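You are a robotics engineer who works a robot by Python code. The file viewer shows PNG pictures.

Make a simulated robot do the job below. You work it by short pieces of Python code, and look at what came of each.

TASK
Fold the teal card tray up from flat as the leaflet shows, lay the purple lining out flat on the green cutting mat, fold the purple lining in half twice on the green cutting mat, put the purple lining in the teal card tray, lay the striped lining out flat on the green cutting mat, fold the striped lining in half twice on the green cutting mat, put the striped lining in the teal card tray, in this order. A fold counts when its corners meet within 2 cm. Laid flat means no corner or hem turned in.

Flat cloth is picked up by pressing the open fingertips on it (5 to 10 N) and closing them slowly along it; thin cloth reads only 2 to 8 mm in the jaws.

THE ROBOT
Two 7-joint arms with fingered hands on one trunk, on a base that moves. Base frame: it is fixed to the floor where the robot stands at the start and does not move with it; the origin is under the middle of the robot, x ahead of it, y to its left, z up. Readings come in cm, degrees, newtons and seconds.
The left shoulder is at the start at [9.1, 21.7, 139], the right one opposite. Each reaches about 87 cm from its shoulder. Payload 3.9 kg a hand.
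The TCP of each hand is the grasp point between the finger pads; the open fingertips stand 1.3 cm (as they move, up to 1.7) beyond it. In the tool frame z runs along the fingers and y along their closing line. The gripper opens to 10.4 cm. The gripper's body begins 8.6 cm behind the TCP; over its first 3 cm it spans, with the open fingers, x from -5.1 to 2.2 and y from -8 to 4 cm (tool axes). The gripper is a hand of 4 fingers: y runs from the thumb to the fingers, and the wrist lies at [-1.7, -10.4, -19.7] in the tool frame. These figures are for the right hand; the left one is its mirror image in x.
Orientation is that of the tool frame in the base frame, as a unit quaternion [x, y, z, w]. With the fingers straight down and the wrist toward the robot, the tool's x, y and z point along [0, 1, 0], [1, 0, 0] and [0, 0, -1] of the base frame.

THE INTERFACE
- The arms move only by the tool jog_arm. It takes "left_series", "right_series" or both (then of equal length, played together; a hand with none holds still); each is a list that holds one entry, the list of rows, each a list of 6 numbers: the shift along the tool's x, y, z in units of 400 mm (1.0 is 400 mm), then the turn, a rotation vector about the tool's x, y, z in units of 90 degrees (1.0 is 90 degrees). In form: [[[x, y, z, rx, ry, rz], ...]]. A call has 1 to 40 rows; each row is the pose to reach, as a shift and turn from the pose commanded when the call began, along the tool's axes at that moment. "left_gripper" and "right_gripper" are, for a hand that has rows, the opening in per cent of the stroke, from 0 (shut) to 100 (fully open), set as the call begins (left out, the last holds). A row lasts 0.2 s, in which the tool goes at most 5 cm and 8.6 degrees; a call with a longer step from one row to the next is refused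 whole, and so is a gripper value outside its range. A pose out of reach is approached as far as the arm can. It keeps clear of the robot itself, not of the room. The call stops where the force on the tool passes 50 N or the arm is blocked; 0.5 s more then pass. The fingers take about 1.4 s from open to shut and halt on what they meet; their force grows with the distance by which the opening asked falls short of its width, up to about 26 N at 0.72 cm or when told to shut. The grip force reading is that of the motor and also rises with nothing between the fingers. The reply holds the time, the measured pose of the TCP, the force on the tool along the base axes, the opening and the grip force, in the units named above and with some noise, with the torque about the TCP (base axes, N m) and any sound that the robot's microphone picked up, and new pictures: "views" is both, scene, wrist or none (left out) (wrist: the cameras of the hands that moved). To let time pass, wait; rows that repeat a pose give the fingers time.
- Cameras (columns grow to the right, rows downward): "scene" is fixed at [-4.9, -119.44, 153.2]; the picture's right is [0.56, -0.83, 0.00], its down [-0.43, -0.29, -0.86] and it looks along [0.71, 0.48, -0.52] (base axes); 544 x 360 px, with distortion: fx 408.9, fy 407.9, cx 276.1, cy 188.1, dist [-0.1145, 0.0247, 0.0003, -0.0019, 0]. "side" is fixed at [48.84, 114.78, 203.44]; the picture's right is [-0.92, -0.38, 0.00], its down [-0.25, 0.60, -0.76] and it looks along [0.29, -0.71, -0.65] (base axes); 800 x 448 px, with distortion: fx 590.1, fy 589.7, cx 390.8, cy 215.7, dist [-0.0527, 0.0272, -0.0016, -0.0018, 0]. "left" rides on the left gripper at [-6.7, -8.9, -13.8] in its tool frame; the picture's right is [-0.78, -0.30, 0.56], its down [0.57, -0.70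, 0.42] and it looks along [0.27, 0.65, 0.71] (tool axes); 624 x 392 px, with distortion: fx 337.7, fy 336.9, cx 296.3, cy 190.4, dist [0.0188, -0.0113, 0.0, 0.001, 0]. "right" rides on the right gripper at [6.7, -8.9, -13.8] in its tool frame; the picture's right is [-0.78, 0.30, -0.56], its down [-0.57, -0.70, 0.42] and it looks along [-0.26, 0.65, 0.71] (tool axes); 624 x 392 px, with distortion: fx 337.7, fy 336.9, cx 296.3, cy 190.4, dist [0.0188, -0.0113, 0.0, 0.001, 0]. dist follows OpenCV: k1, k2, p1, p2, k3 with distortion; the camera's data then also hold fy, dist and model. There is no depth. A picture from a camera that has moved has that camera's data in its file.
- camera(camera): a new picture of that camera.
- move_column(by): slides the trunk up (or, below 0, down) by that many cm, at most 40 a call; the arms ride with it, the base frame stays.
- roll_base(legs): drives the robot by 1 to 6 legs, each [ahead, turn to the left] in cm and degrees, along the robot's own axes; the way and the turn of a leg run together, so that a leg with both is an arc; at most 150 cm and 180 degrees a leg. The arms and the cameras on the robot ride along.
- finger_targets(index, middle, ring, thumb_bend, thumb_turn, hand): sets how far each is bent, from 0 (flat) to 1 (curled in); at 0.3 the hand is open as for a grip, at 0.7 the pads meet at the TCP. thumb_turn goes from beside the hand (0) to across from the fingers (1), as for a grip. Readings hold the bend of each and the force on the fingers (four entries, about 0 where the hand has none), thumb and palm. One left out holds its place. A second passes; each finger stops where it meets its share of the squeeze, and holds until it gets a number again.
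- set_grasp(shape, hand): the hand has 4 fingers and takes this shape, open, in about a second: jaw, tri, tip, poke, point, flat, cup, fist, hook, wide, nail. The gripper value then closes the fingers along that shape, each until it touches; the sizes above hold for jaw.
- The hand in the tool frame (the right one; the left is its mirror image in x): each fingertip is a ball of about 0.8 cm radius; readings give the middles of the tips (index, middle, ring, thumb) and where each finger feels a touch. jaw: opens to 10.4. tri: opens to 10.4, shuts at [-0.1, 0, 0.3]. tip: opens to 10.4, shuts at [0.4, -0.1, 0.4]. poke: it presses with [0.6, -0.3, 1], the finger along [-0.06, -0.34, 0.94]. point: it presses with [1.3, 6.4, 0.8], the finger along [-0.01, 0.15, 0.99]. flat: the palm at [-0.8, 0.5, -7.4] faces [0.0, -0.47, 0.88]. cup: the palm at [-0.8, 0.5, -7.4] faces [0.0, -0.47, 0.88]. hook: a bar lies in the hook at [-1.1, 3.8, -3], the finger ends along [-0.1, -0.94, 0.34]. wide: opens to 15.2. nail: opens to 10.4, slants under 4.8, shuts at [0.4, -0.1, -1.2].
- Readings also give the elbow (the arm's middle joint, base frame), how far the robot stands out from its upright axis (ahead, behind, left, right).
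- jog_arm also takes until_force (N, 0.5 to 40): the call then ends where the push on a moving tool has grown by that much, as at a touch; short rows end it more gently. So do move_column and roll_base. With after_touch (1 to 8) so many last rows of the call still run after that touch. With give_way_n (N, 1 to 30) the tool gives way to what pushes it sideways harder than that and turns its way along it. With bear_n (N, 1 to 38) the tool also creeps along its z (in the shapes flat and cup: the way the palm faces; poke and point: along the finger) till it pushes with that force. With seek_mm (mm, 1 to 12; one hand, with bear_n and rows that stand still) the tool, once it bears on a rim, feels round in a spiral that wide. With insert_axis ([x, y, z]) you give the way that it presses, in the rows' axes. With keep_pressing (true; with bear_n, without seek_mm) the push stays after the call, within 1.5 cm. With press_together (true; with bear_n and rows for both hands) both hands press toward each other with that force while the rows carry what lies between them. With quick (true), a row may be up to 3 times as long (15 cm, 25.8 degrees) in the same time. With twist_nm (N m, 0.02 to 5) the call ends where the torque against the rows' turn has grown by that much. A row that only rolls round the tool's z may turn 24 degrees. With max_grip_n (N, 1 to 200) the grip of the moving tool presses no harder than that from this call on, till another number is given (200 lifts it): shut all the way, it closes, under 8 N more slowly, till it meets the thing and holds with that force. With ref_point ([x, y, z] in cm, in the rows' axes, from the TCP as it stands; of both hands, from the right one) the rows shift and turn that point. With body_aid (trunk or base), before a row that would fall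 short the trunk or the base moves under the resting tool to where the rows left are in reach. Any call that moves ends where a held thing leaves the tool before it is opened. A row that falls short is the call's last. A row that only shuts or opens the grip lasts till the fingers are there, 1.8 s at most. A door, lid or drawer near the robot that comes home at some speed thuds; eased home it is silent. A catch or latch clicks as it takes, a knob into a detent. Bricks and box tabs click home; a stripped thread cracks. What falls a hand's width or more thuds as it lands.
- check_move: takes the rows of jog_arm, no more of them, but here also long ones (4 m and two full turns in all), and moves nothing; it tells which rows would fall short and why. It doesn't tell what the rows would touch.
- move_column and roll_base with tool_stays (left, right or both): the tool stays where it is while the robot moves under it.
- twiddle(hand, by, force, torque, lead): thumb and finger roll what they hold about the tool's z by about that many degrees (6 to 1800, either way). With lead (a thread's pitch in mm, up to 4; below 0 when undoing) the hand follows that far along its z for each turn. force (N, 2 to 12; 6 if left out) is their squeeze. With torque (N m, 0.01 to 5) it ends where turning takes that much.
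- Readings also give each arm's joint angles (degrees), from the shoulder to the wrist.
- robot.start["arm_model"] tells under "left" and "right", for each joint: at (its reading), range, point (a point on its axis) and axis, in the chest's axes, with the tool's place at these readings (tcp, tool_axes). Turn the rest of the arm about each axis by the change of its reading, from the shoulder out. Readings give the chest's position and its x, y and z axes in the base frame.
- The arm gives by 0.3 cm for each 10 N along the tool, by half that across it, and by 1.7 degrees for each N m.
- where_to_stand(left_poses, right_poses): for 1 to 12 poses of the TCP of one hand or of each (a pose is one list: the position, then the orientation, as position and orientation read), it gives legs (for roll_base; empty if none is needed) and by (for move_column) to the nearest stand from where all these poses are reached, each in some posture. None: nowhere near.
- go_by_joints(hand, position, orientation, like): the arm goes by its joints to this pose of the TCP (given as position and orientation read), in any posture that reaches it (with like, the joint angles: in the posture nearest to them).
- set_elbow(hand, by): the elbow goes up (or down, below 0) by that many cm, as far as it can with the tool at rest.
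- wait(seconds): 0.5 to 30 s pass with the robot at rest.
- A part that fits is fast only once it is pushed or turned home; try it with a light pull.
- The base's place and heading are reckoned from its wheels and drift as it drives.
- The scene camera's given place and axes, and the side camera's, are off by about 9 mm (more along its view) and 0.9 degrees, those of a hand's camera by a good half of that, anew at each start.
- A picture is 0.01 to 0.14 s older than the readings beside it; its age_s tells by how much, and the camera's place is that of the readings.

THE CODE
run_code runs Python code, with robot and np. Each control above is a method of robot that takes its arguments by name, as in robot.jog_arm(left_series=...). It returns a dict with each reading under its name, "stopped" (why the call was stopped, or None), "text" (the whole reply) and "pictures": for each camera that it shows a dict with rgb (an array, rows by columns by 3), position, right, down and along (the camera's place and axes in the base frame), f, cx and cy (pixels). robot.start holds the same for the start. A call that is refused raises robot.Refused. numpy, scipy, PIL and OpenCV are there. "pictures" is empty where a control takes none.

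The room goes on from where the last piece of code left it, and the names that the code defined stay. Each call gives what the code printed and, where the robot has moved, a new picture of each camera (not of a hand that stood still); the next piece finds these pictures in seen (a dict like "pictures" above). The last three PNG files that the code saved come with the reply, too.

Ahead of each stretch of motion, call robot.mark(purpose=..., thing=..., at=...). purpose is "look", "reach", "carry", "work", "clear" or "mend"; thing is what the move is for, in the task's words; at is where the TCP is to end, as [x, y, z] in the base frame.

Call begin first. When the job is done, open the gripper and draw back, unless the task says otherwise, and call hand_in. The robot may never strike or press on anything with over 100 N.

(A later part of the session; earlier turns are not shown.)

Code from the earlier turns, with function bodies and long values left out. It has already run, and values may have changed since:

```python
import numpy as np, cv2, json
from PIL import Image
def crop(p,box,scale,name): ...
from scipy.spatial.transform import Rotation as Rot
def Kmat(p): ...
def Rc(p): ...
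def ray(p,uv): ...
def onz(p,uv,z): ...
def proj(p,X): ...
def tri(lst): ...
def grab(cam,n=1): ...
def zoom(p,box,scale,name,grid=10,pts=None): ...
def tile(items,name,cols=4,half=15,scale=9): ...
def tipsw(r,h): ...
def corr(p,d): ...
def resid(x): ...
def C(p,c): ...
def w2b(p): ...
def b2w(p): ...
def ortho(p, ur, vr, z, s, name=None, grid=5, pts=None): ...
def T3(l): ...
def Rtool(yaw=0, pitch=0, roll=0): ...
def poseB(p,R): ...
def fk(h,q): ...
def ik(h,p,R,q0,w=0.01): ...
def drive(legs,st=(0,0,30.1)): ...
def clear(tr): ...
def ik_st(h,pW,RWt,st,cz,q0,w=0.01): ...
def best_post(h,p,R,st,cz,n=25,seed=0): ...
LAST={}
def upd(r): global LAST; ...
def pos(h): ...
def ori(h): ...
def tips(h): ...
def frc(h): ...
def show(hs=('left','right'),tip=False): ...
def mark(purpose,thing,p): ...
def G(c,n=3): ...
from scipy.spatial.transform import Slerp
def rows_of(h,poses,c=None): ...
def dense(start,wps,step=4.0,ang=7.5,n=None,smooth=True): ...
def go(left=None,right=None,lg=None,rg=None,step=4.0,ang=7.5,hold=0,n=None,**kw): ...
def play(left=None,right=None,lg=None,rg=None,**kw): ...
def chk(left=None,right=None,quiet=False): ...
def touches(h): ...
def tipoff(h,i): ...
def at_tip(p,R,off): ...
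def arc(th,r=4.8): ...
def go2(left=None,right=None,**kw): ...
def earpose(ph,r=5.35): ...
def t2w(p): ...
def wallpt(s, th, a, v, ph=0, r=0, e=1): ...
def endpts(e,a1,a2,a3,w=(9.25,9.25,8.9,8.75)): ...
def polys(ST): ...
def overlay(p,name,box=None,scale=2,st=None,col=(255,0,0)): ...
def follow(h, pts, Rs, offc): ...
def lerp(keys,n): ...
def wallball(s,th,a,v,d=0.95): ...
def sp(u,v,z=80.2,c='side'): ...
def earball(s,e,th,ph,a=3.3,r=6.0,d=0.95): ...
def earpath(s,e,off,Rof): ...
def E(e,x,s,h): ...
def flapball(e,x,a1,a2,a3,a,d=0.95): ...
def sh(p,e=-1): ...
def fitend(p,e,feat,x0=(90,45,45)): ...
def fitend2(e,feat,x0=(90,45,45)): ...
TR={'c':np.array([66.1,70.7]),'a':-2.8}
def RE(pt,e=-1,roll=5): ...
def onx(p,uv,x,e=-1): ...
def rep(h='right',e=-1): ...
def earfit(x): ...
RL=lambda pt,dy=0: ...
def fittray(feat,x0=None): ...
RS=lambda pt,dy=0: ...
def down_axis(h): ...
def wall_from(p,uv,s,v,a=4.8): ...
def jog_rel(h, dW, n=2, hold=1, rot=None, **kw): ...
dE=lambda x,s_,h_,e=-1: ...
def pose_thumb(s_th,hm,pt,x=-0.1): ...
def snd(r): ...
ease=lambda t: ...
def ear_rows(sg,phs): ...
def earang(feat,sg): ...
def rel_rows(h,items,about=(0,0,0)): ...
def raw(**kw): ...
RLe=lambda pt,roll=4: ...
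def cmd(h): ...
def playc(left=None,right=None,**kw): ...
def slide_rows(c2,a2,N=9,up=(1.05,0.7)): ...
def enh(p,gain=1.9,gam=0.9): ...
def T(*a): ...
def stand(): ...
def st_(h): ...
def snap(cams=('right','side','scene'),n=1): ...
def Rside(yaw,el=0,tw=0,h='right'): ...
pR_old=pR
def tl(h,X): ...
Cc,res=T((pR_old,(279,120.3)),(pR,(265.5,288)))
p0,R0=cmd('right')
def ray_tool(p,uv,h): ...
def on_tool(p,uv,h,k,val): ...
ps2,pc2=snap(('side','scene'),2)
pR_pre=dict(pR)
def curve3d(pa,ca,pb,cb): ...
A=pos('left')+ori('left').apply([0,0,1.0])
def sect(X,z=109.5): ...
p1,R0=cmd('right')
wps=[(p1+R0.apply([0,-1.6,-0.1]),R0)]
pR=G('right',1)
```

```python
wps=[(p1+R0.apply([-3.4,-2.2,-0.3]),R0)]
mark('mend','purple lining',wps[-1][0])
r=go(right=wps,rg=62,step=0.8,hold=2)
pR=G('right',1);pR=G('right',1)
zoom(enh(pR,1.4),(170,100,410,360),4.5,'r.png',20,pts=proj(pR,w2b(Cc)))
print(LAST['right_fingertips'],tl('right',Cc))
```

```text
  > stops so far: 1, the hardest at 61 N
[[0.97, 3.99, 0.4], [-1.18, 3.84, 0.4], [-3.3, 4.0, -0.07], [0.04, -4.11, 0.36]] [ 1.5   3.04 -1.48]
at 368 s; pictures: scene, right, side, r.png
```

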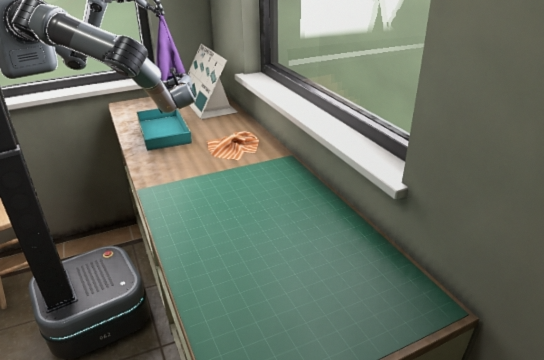

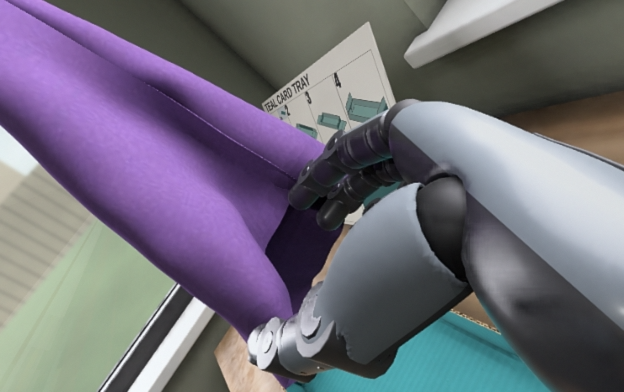

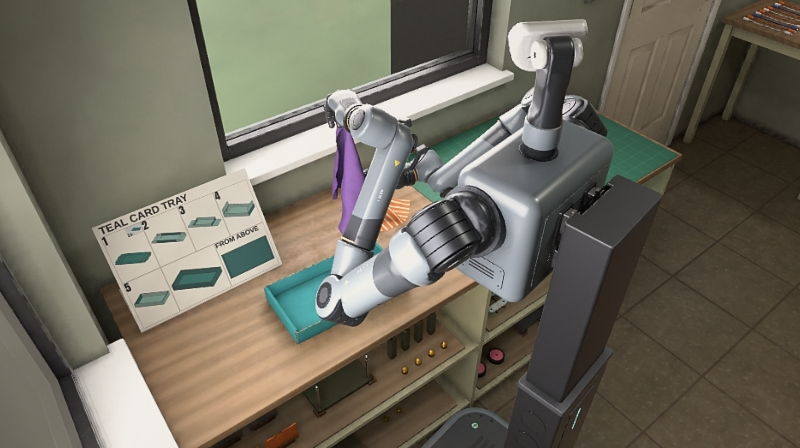

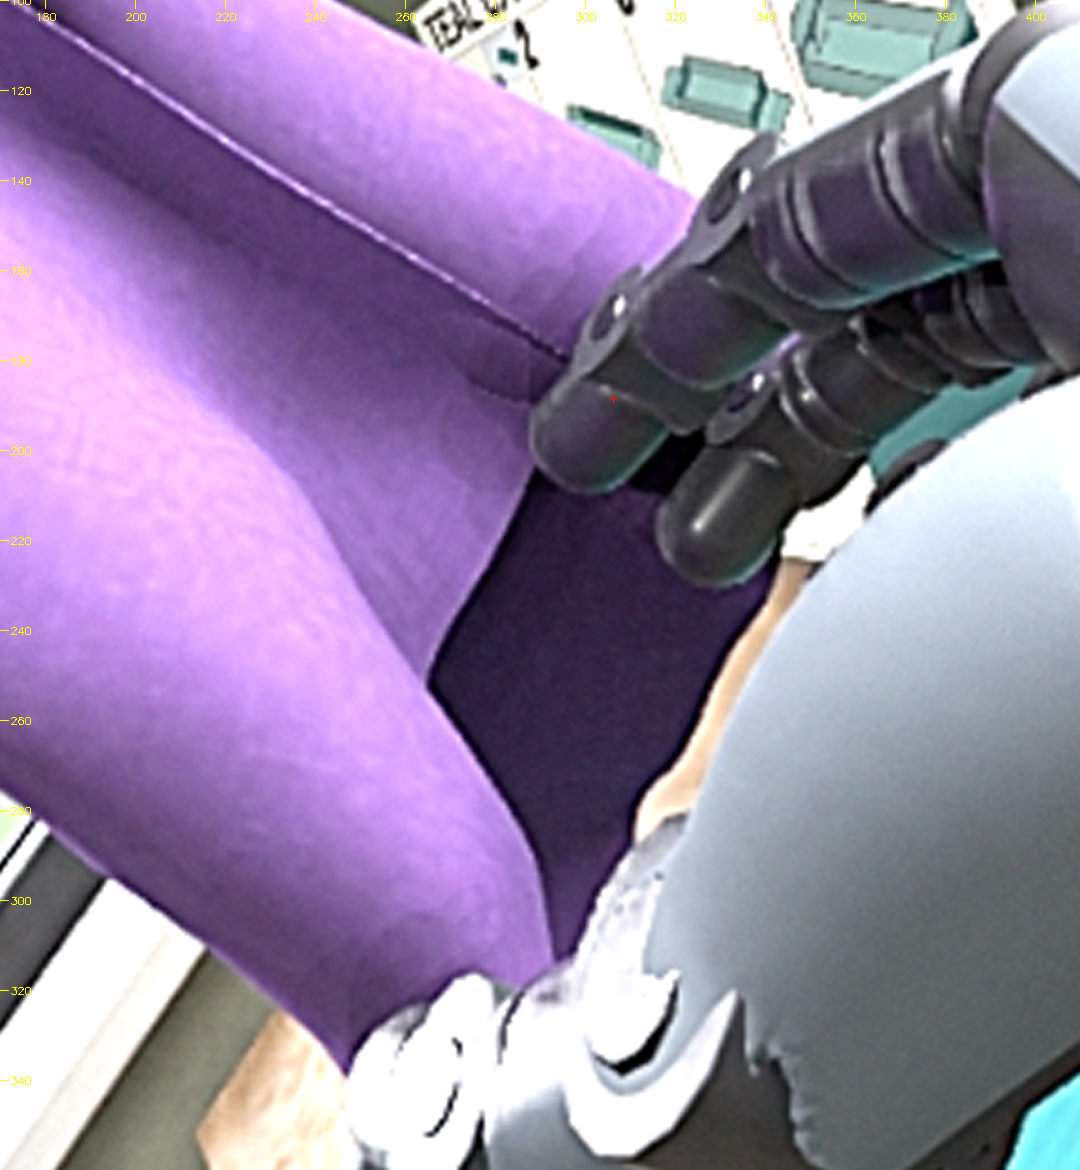

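```python
wps=[(p1+R0.apply([-5.2,-2.2,-0.3]),R0)]
mark('mend','purple lining',wps[-1][0])
r=go(right=wps,step=0.7,hold=2)
pR=G('right',1);pR=G('right',1)
zoom(enh(pR,1.4),(170,60,410,330),4.2,'r.png',20,pts=proj(pR,w2b(Cc)))
print(tl('right',Cc))
```

```text
> stops so far: 1, the hardest at 61 N
[ 3.49  3.39 -1.26]
at 370 s; pictures: scene, right, side, r.png
```

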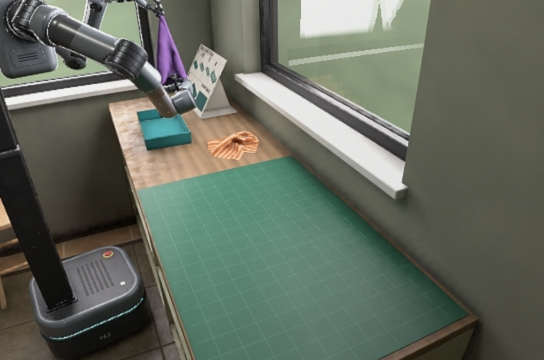

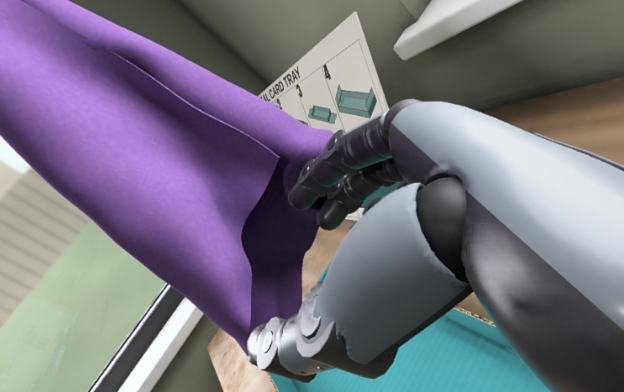

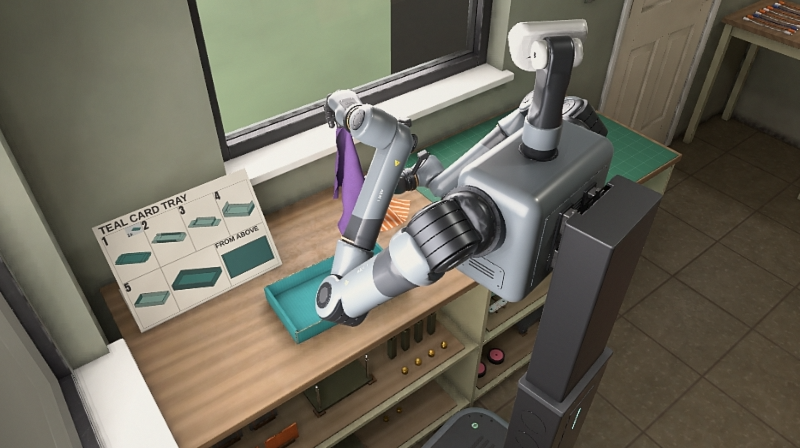

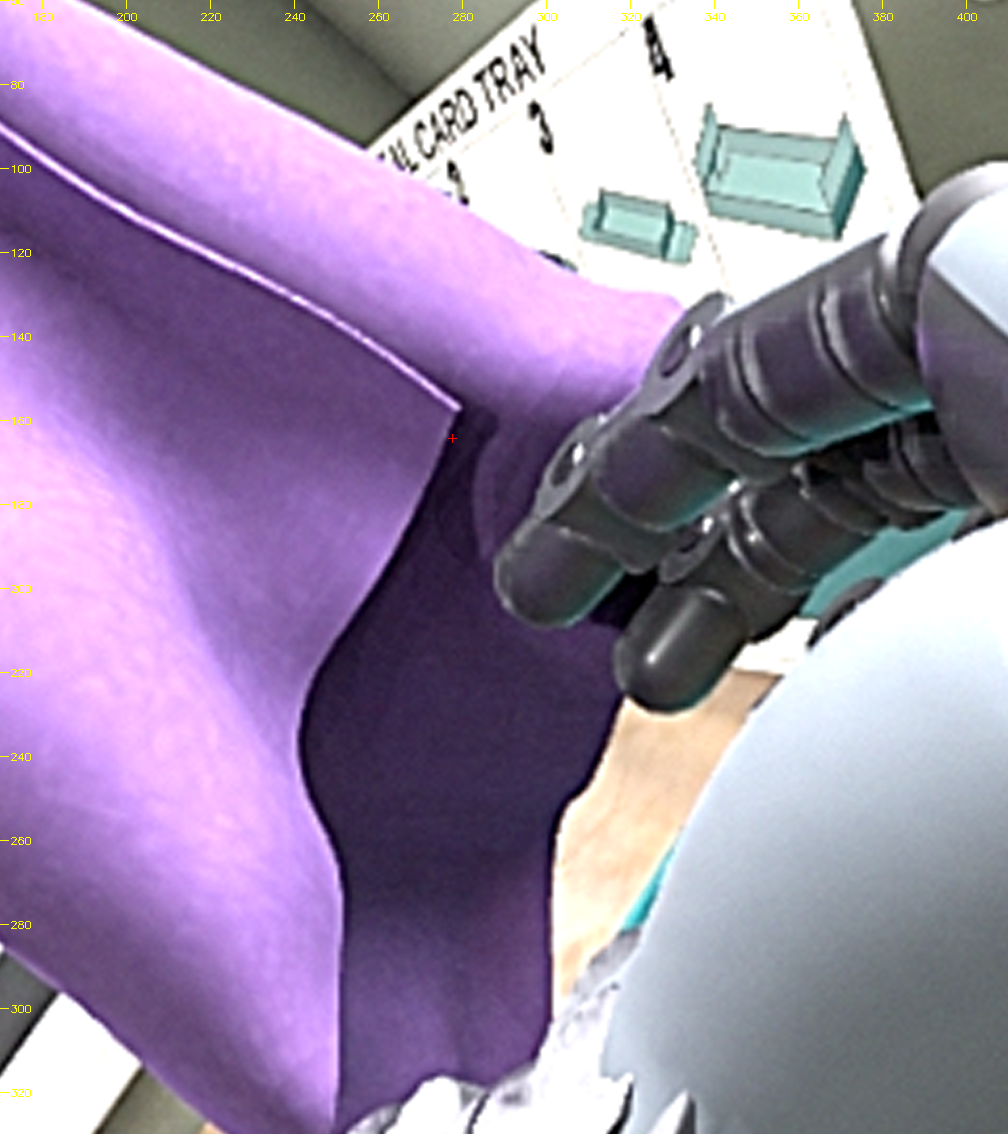

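```python
print(on_tool(pR,(279.5,157),'right',0,3.45),on_tool(pR,(262,193),'right',0,3.2),on_tool(pR,(243,228),'right',0,2.9))
wps=[(p1+R0.apply([-4.0,-1.4,-0.3]),R0),(p1+R0.apply([-0.3,-1.3,-0.3]),R0)]
mark('reach','purple lining',wps[-1][0])
r=go(right=wps,step=0.8,hold=1)
pR=G('right',1);pR=G('right',1)
zoom(enh(pR,1.4),(170,100,410,360),4.5,'r.png',20,pts=proj(pR,w2b(Cc)))
print(tl('right',Cc))
```

```text
[ 3.45  4.42 -0.74] [3.2  2.32 0.15] [2.9  0.79 1.64]
  > stops so far: 1, the hardest at 61 N
[-1.47  2.25 -1.32]
at 373 s; pictures: scene, right, side, r.png
```

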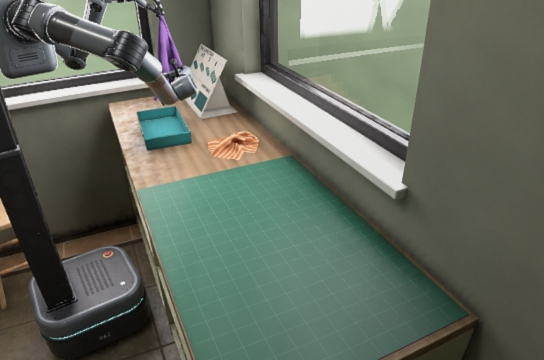

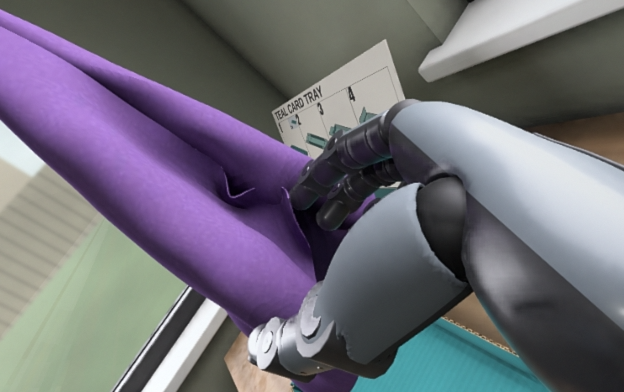

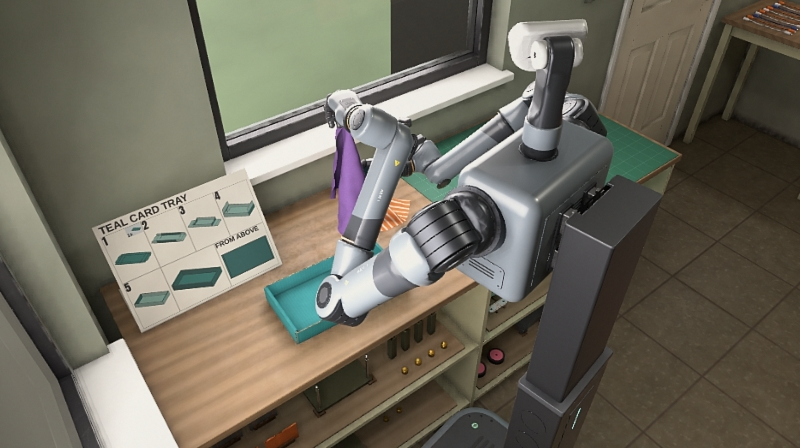

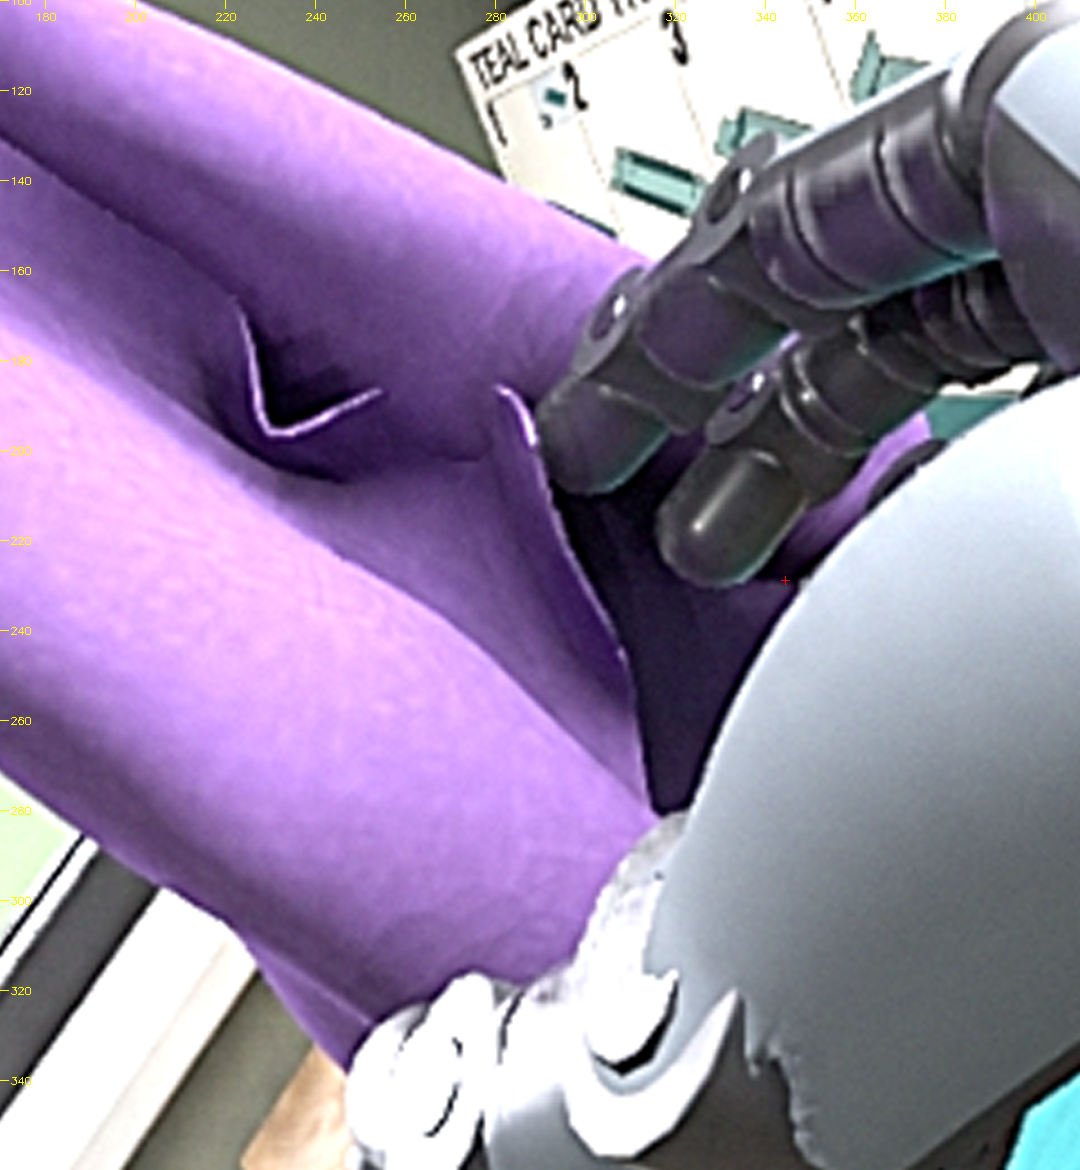

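```python
pc,Rc_=cmd('right')
Rend=Rtool(25,12,0);sl=Slerp([0,1],Rot.concatenate([Rc_,Rend]))
Rw=[(pc+Rc_.apply([-2,0,-4]),Rc_),(pc+Rc_.apply([-3,0,-11]),sl(0.15)),([84,37,106],Rend)]
ok=chk(right=Rw)
st,cz=stand();print(st,cz)
from scipy.optimize import minimize
def cost(x):
    legs=[(x[0],x[1]),(x[2],x[3]),(x[4],x[5])]
    tr=drive(legs,st);c=clear(tr);e=tr[-1]-[34.0,13,0]
    return (e[0]**2+e[1]**2+0.3*e[2]**2)*2+max(0,3.5-c[1])**2*5+max(0,5-c[0])**2*3+0.02*(abs(x[0])+abs(x[2])+abs(x[4]))+0.01*(abs(x[1])+abs(x[3])+abs(x[5]))
s=minimize(cost,[-18,-70,30,-20,15,80],method='Nelder-Mead',options=dict(maxiter=3000))
x=np.round(s.x,1);legs=[[x[0],x[1]],[x[2],x[3]],[x[4],x[5]]];tr=drive(legs,st);print(legs,np.round(tr[29::30],1),clear(tr))
```

```text
every row is in reach
(np.float64(33.57359844940252), np.float64(50.554757314799524), 9.700000000000003) 136.53
[[np.float64(-5.0), np.float64(-95.3)], [np.float64(30.6), np.float64(-21.7)], [np.float64(14.5), np.float64(107.3)]] [[  30.1   53.3  -85.6]
 [  26.7   23.1 -107.3]
 [  34.    13.    -0. ]] [1.71508981 2.22925593]
at 373 s; pictures: scene, side
```

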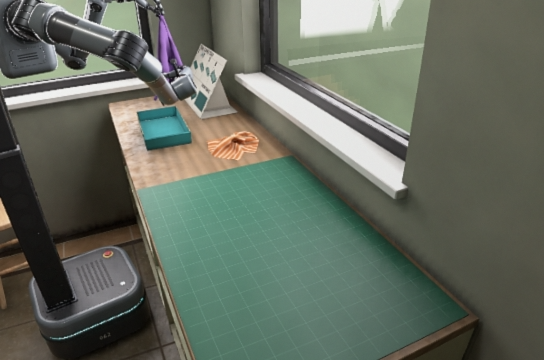

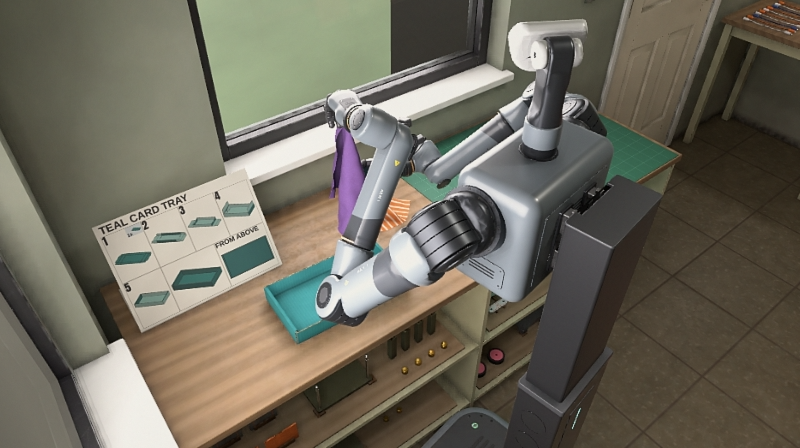

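```python
mark('clear','purple lining',Rw[-1][0])
r=go(right=Rw,rg=50,step=3,ang=7.5)
print(LAST['right_joint angles'],LAST['stands out'])
def cost(x):
    legs=x.reshape(-1,2)
    tr=drive(legs,st);c=clear(tr);e=tr[-1]-[33.5,13,0]
    return (e[0]**2+e[1]**2+0.3*e[2]**2)*2+max(0,2.8-c[1])**2*8+max(0,6-c[0])**2*3+0.02*np.abs(legs[:,0]).sum()+0.02*np.abs(legs[:,1]).sum()
s=minimize(cost,[-6,-50,8,-45,22,-10,14,95],method='Nelder-Mead',options=dict(maxiter=5000))
legs=np.round(s.x.reshape(-1,2),1).tolist();tr=drive(legs,st);print(legs,np.round(tr[29::30],1),clear(tr))
pR,p_scene=snap(('right','scene'))
zoom(enh(p_scene,1.3),(130,0,210,110),8,'c.png',10)
```

```text
> stops so far: 1, the hardest at 61 N
[33.8, 95.0, -74.9, 136.0, -4.1, -34.9, 92.5] [56.4, 23.5, 38.0, 58.1]
[[-2.4, -55.9], [0.2, -44.2], [30.6, -14.2], [11.4, 104.6]] [[  31.4   51.3  -46.2]
 [  31.5   51.1  -90.4]
 [  27.5   20.8 -104.6]
 [  33.5   13.     0. ]] [1.93808311 1.85218205]
at 377 s; pictures: scene, right, side, c.png
```

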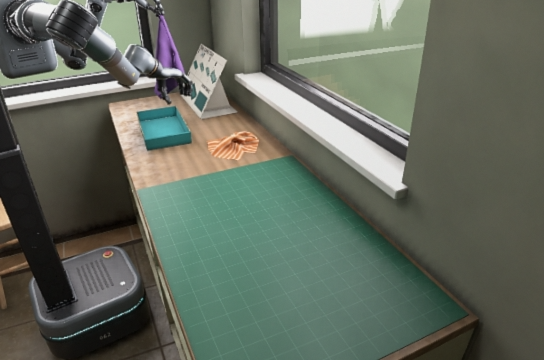

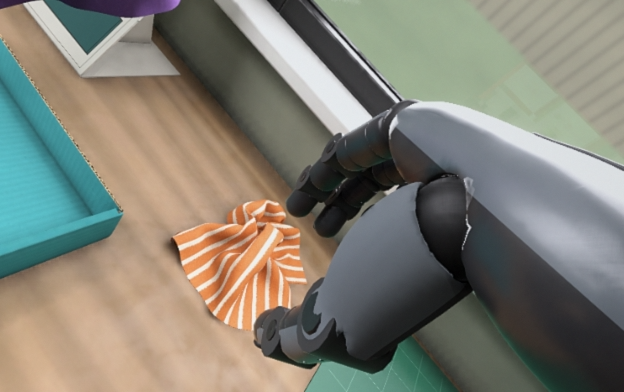

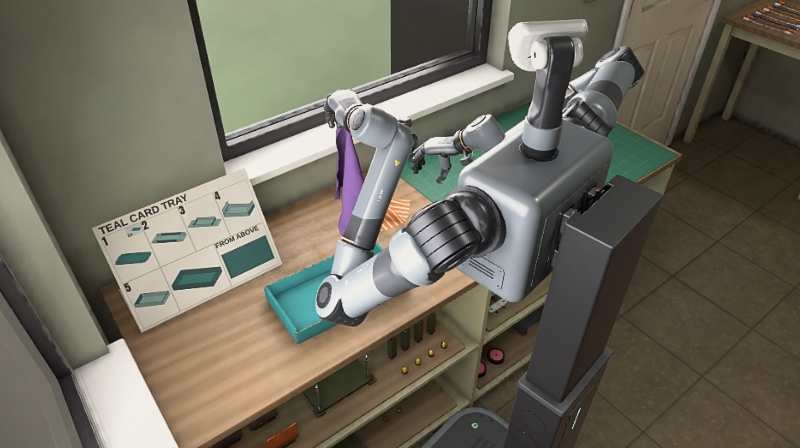

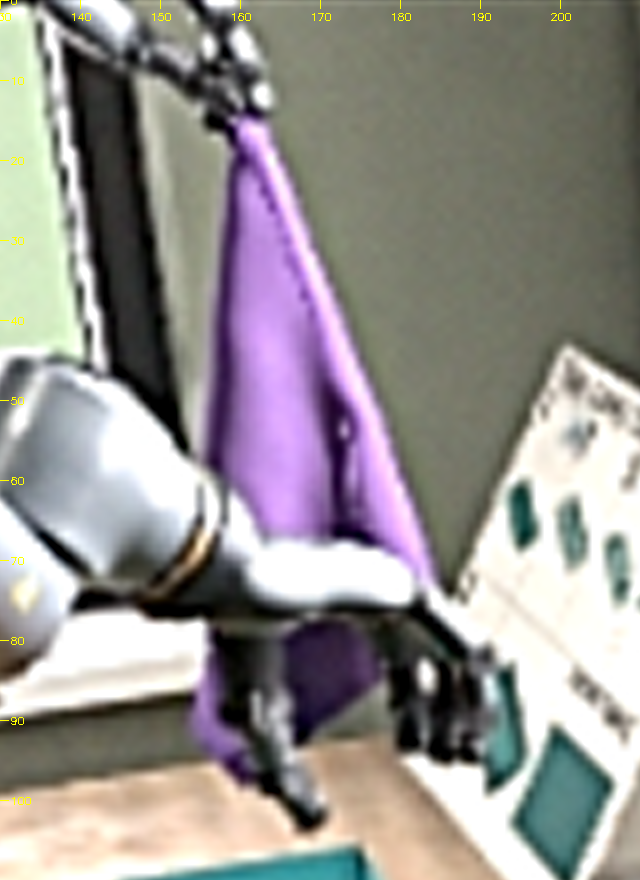

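```python
def cost(x):
    legs=x.reshape(-1,2)
    tr=drive(legs,st);c=clear(tr);e=tr[-1]-[33.3,13,0]
    return (e[0]**2+e[1]**2+0.3*e[2]**2)*2+max(0,2.8-c[1])**2*8+max(0,5.5-c[0])**2*5+0.03*np.abs(legs[:,0]).sum()+0.02*np.abs(legs[:,1]).sum()
best=None
for x0 in ([-13,4,18,-110,16,0,13,96],[-18,0,28,-110,10,0,14,100],[-15,5,25,-115,10,-5,14,105]):
    s=minimize(cost,x0,method='Nelder-Mead',options=dict(maxiter=1500))
    legs=np.round(s.x.reshape(-1,2),1).tolist();tr=drive(legs,st);print(round(s.fun,2),legs,np.round(tr[29::30],1).tolist(),clear(tr))
    if best is None or s.fun<best[0]: best=(s.fun,legs)
```

```text
6.09 [[-15.0, 3.6], [19.0, -109.9], [18.9, -0.0], [7.5, 96.6]] [[18.9, 47.6, 13.3], [31.0, 36.8, -96.6], [28.8, 18.0, -96.6], [33.2, 13.0, 0.0]] [5.38350676 2.76043055]
6.44 [[-14.3, -0.0], [24.7, -116.3], [14.6, 0.0], [8.3, 106.6]] [[19.5, 48.1, 9.7], [33.2, 32.7, -106.6], [29.0, 18.7, -106.6], [33.3, 12.9, 0.0]] [5.35087267 2.71037539]
6.11 [[-15.3, 6.0], [15.4, -103.5], [21.3, -8.5], [7.6, 96.3]] [[18.7, 47.2, 15.7], [29.5, 39.3, -87.8], [28.7, 18.0, -96.3], [33.2, 13.0, 0.0]] [5.41127296 2.82210501]
at 377 s; pictures: none, as the robot has not moved
```

```python
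legs=best[1];print(legs)
rel=Rot.from_euler('z',-st[2],degrees=True).apply(pos('left')-[st[0],st[1],0])
mark('carry','purple lining',rel+[33.2,13,0])
r=upd(robot.roll_base(legs=legs));print(r['stopped'],stand(),pos('left'),pos('right'))
print([l for l in r['text'].split('\n') if not l.startswith(('left','right'))])
```

```text
[[-15.0, 3.6], [19.0, -109.9], [18.9, -0.0], [7.5, 96.6]]
None ((np.float64(34.44627079677771), np.float64(12.41999308353508), -0.29999999999999716), np.float64(136.5)) [ 88.30405038  14.8822843  131.11      ] [ 81.90095803  -9.48480228 105.91      ]
['time_s: 388.6', 'trunk travel left (down, up): [-81.8, 12.2]', 'robot x, y, heading: [35.65, -6.58, -30.4]', 'stands out: [56.5, 24.4, 38.0, 58.1]', 'chest position: [36.03, -6.53, 136.5]', 'chest axes: [[0.8619, -0.5071, -0.0004], [0.5071, 0.8619, -0.0002], [0.0004, 0.0, 1.0]]', 'stops so far: 1, the hardest at 61 N', 'cut short: leg 2']
at 389 s; pictures: scene, right, left, side
```

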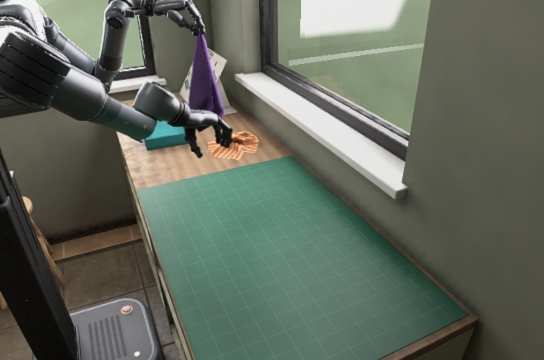

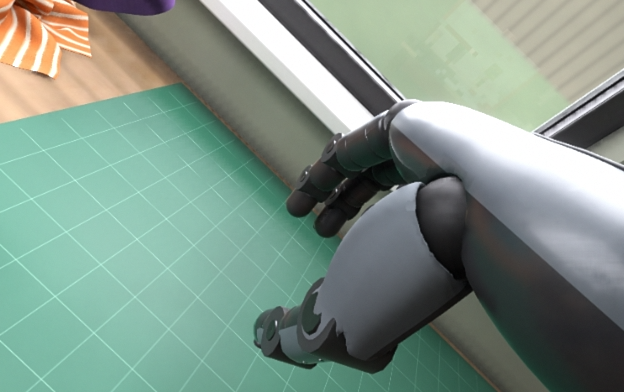

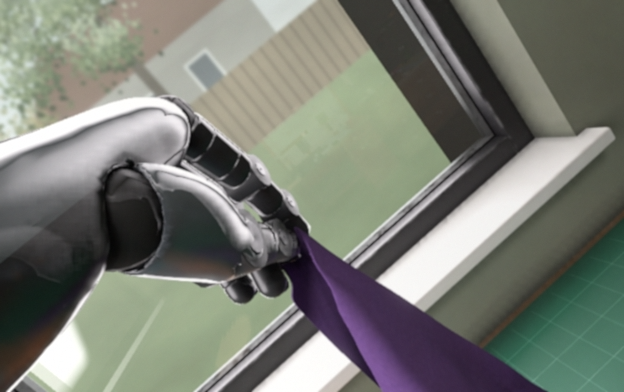

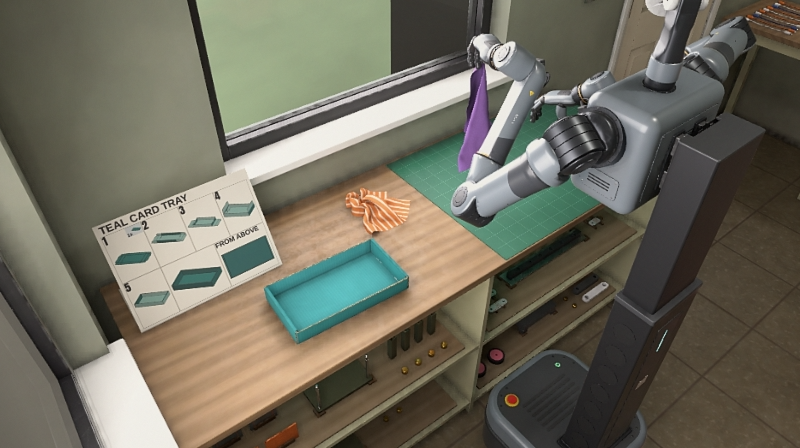

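```python
print(LAST['text'][-400:])
pR,p_side,p_scene=snap(n=2)
ortho(enh(pR,1.0),(75,126),(-20,45),80.1,16,'o.png',grid=5)
ortho(enh(p_scene,1.0),(75,126),(-20,45),80.1,16,'o2.png',grid=5)
a=Image.open('o.png');b=Image.open('o2.png')
zoom(enh(p_side,1.3),(440,50,520,190),7,'s.png',10)
zoom(enh(p_scene,1.3),(165,15,245,135),8,'c.png',10)
s_=Image.open('s.png');c_=Image.open('c.png');im=Image.new('RGB',(1200,980));im.paste(s_,(0,0));im.paste(c_,(560,0));im.save('sc.png')
a.save('o.png');b.save('o2.png')
```

```text
joint angles: [33.7, 95.0, -74.8, 135.9, -3.8, -34.6, 92.4]
right_elbow: [22.22, -57.37, 138.33]
trunk travel left (down, up): [-81.8, 12.2]
robot x, y, heading: [35.65, -6.58, -30.4]
stands out: [56.5, 24.4, 38.0, 58.1]
chest position: [36.03, -6.53, 136.5]
chest axes: [[0.8619, -0.5071, -0.0004], [0.5071, 0.8619, -0.0002], [0.0004, 0.0, 1.0]]
stops so far: 1, the hardest at 61 N
cut short: leg 2
at 391 s; pictures: sc.png, o.png, o2.png
```

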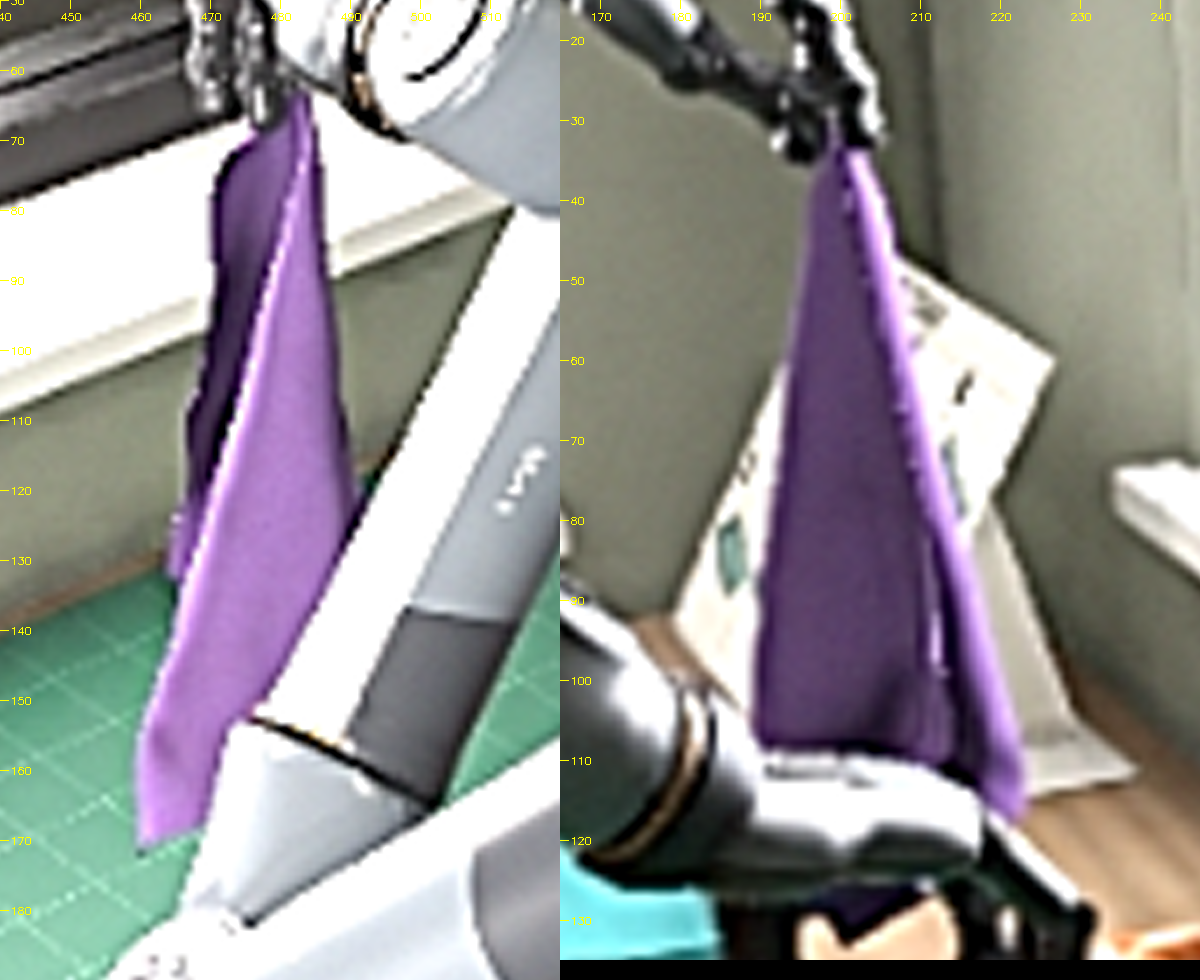

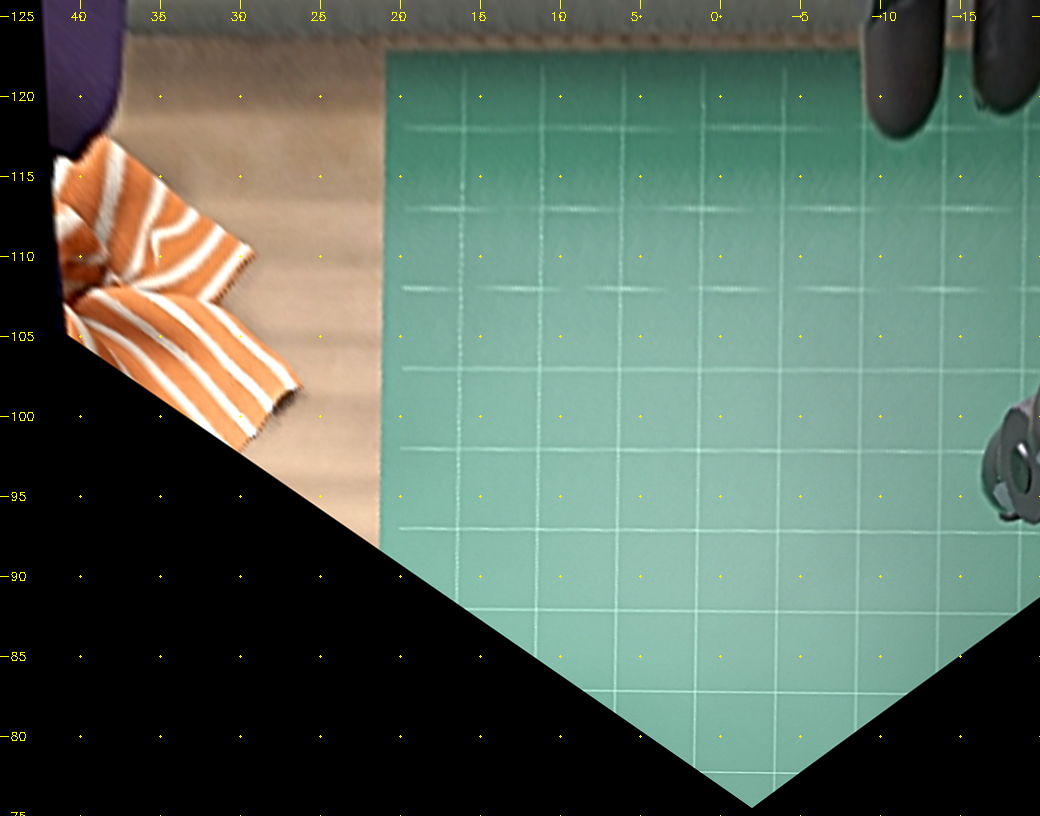

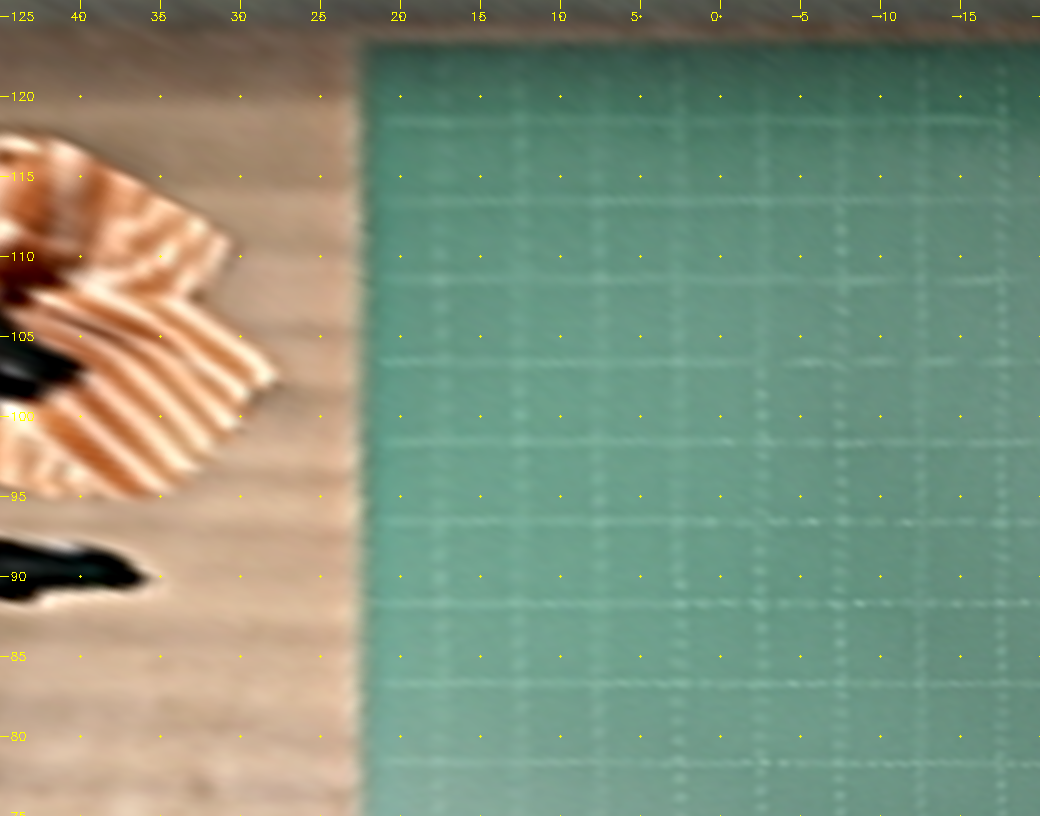

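```python
DR={'t':np.array([-0.45,-1.17,0]),'th':-0.6,'c':np.array([100,5,0.])}
_G0=G
def G(c,n=3):
    p=_G0(c,n)
    if c in('side','scene'):
        Rz=Rot.from_euler('z',DR['th'],degrees=True);p=dict(p)
        p['position']=w2b(Rz.apply(b2w(np.array(p['position'],float)).ravel()-DR['c'])+DR['c']+DR['t']).ravel().tolist()
        for k in('right','down','along'): p[k]=Rz.apply(np.array(p[k],float)).tolist()
    return p
TR['c']=np.array([82.0,69.7])+[0.2,-1.0];TR['a']=-3.9
RL1=Rside(-105,-25,0,'left')
print(np.degrees((ori('left').inv()*RL1).magnitude()))
Lw=[([84,10,127],RL1)]
Rw=[([80,-13,104],Rside(95,-5))]
print(chk(Lw,Rw))
st,cz=stand()
print(ik_st('left',*Lw[0],st,cz,LAST['left_joint angles']))
```

```text
71.60308580479226
every row is in reach
True
(array([ 17.46309587,   1.0573787 ,  -8.08731815, 129.47462574,
        50.39169683, -84.92648029,  49.99201666]), np.float64(0.017634065363138378), array([ 53.26537557,  34.08769501, 109.7427098 ]))
at 391 s; pictures: scene, side
```

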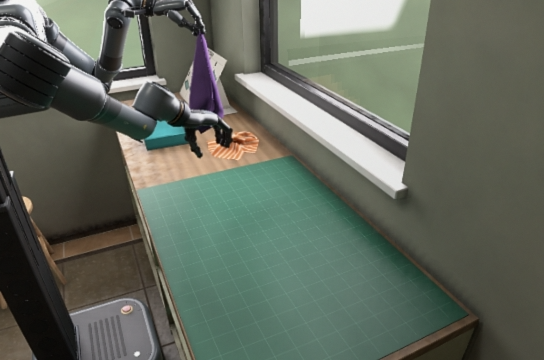

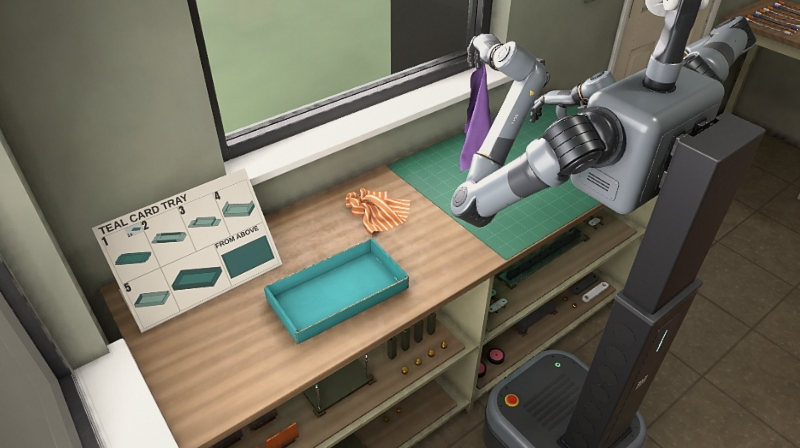

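```python
mark('reach','purple lining',Rw[-1][0])
r=go(Lw,Rw,rg=45,step=2,ang=5.5)
print(LAST['left_joint angles'],LAST['right_joint angles'])
r=upd(robot.wait(seconds=1.0))
```

```text
> stops so far: 1, the hardest at 61 N
[18.1, 13.0, -11.6, 130.3, 56.4, -76.3, 55.9] [-4.1, 65.2, -38.0, 87.6, 0.6, 52.5, 128.8]
at 396 s; pictures: scene, right, left, side
```

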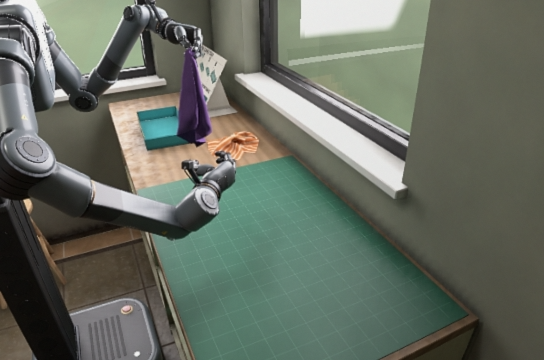

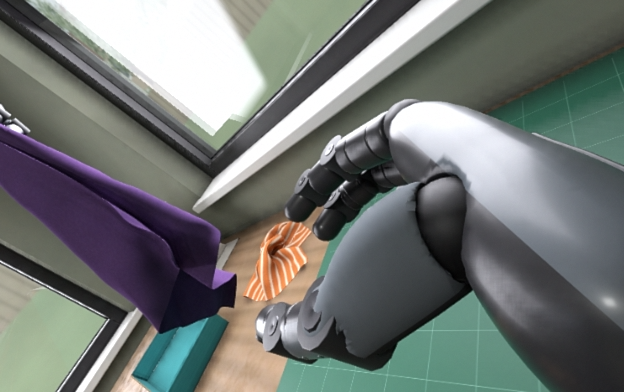

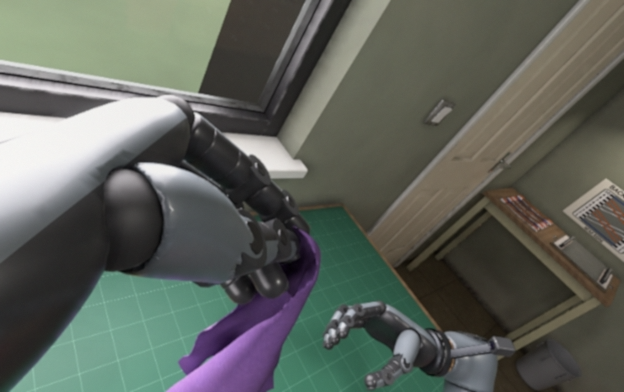

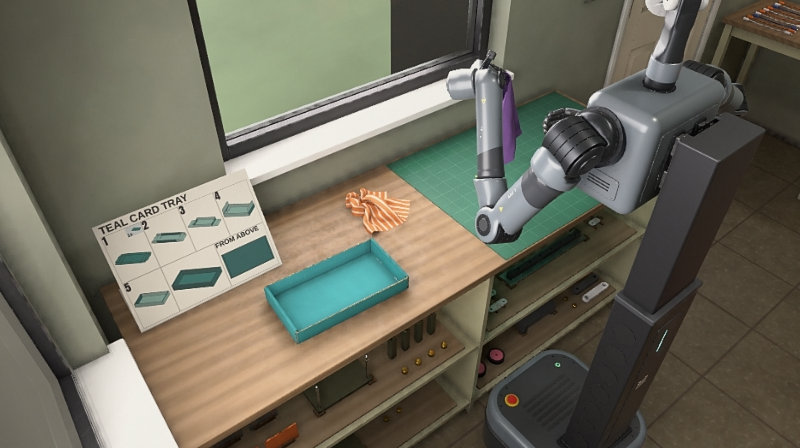

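```python
pR,p_side,p_scene=snap(n=1)
Image.fromarray(enh(pR,1.3)['rgb']).resize((1248,784),Image.BICUBIC).save('r.png')
c=proj(p_side,w2b(pos('left')))[0];zoom(enh(p_side,1.3),(c[0]-40,c[1]-15,c[0]+40,c[1]+125),7,'s.png',10)
c=proj(p_scene,w2b(pos('left')))[0];zoom(enh(p_scene,1.3),(c[0]-40,c[1]-10,c[0]+40,c[1]+112),8,'c.png',10)
def pair(a,b,name):
    s_=Image.open(a);c_=Image.open(b);im=Image.new('RGB',(s_.width+c_.width,max(s_.height,c_.height)));im.paste(s_,(0,0));im.paste(c_,(s_.width,0));im.save(name)
pair('s.png','c.png','sc.png')
Image.fromarray(enh(pR,1.3)['rgb']).resize((1248,784),Image.BICUBIC).save('r.png')
```

```text
at 397 s; pictures: c.png, sc.png, r.png
```

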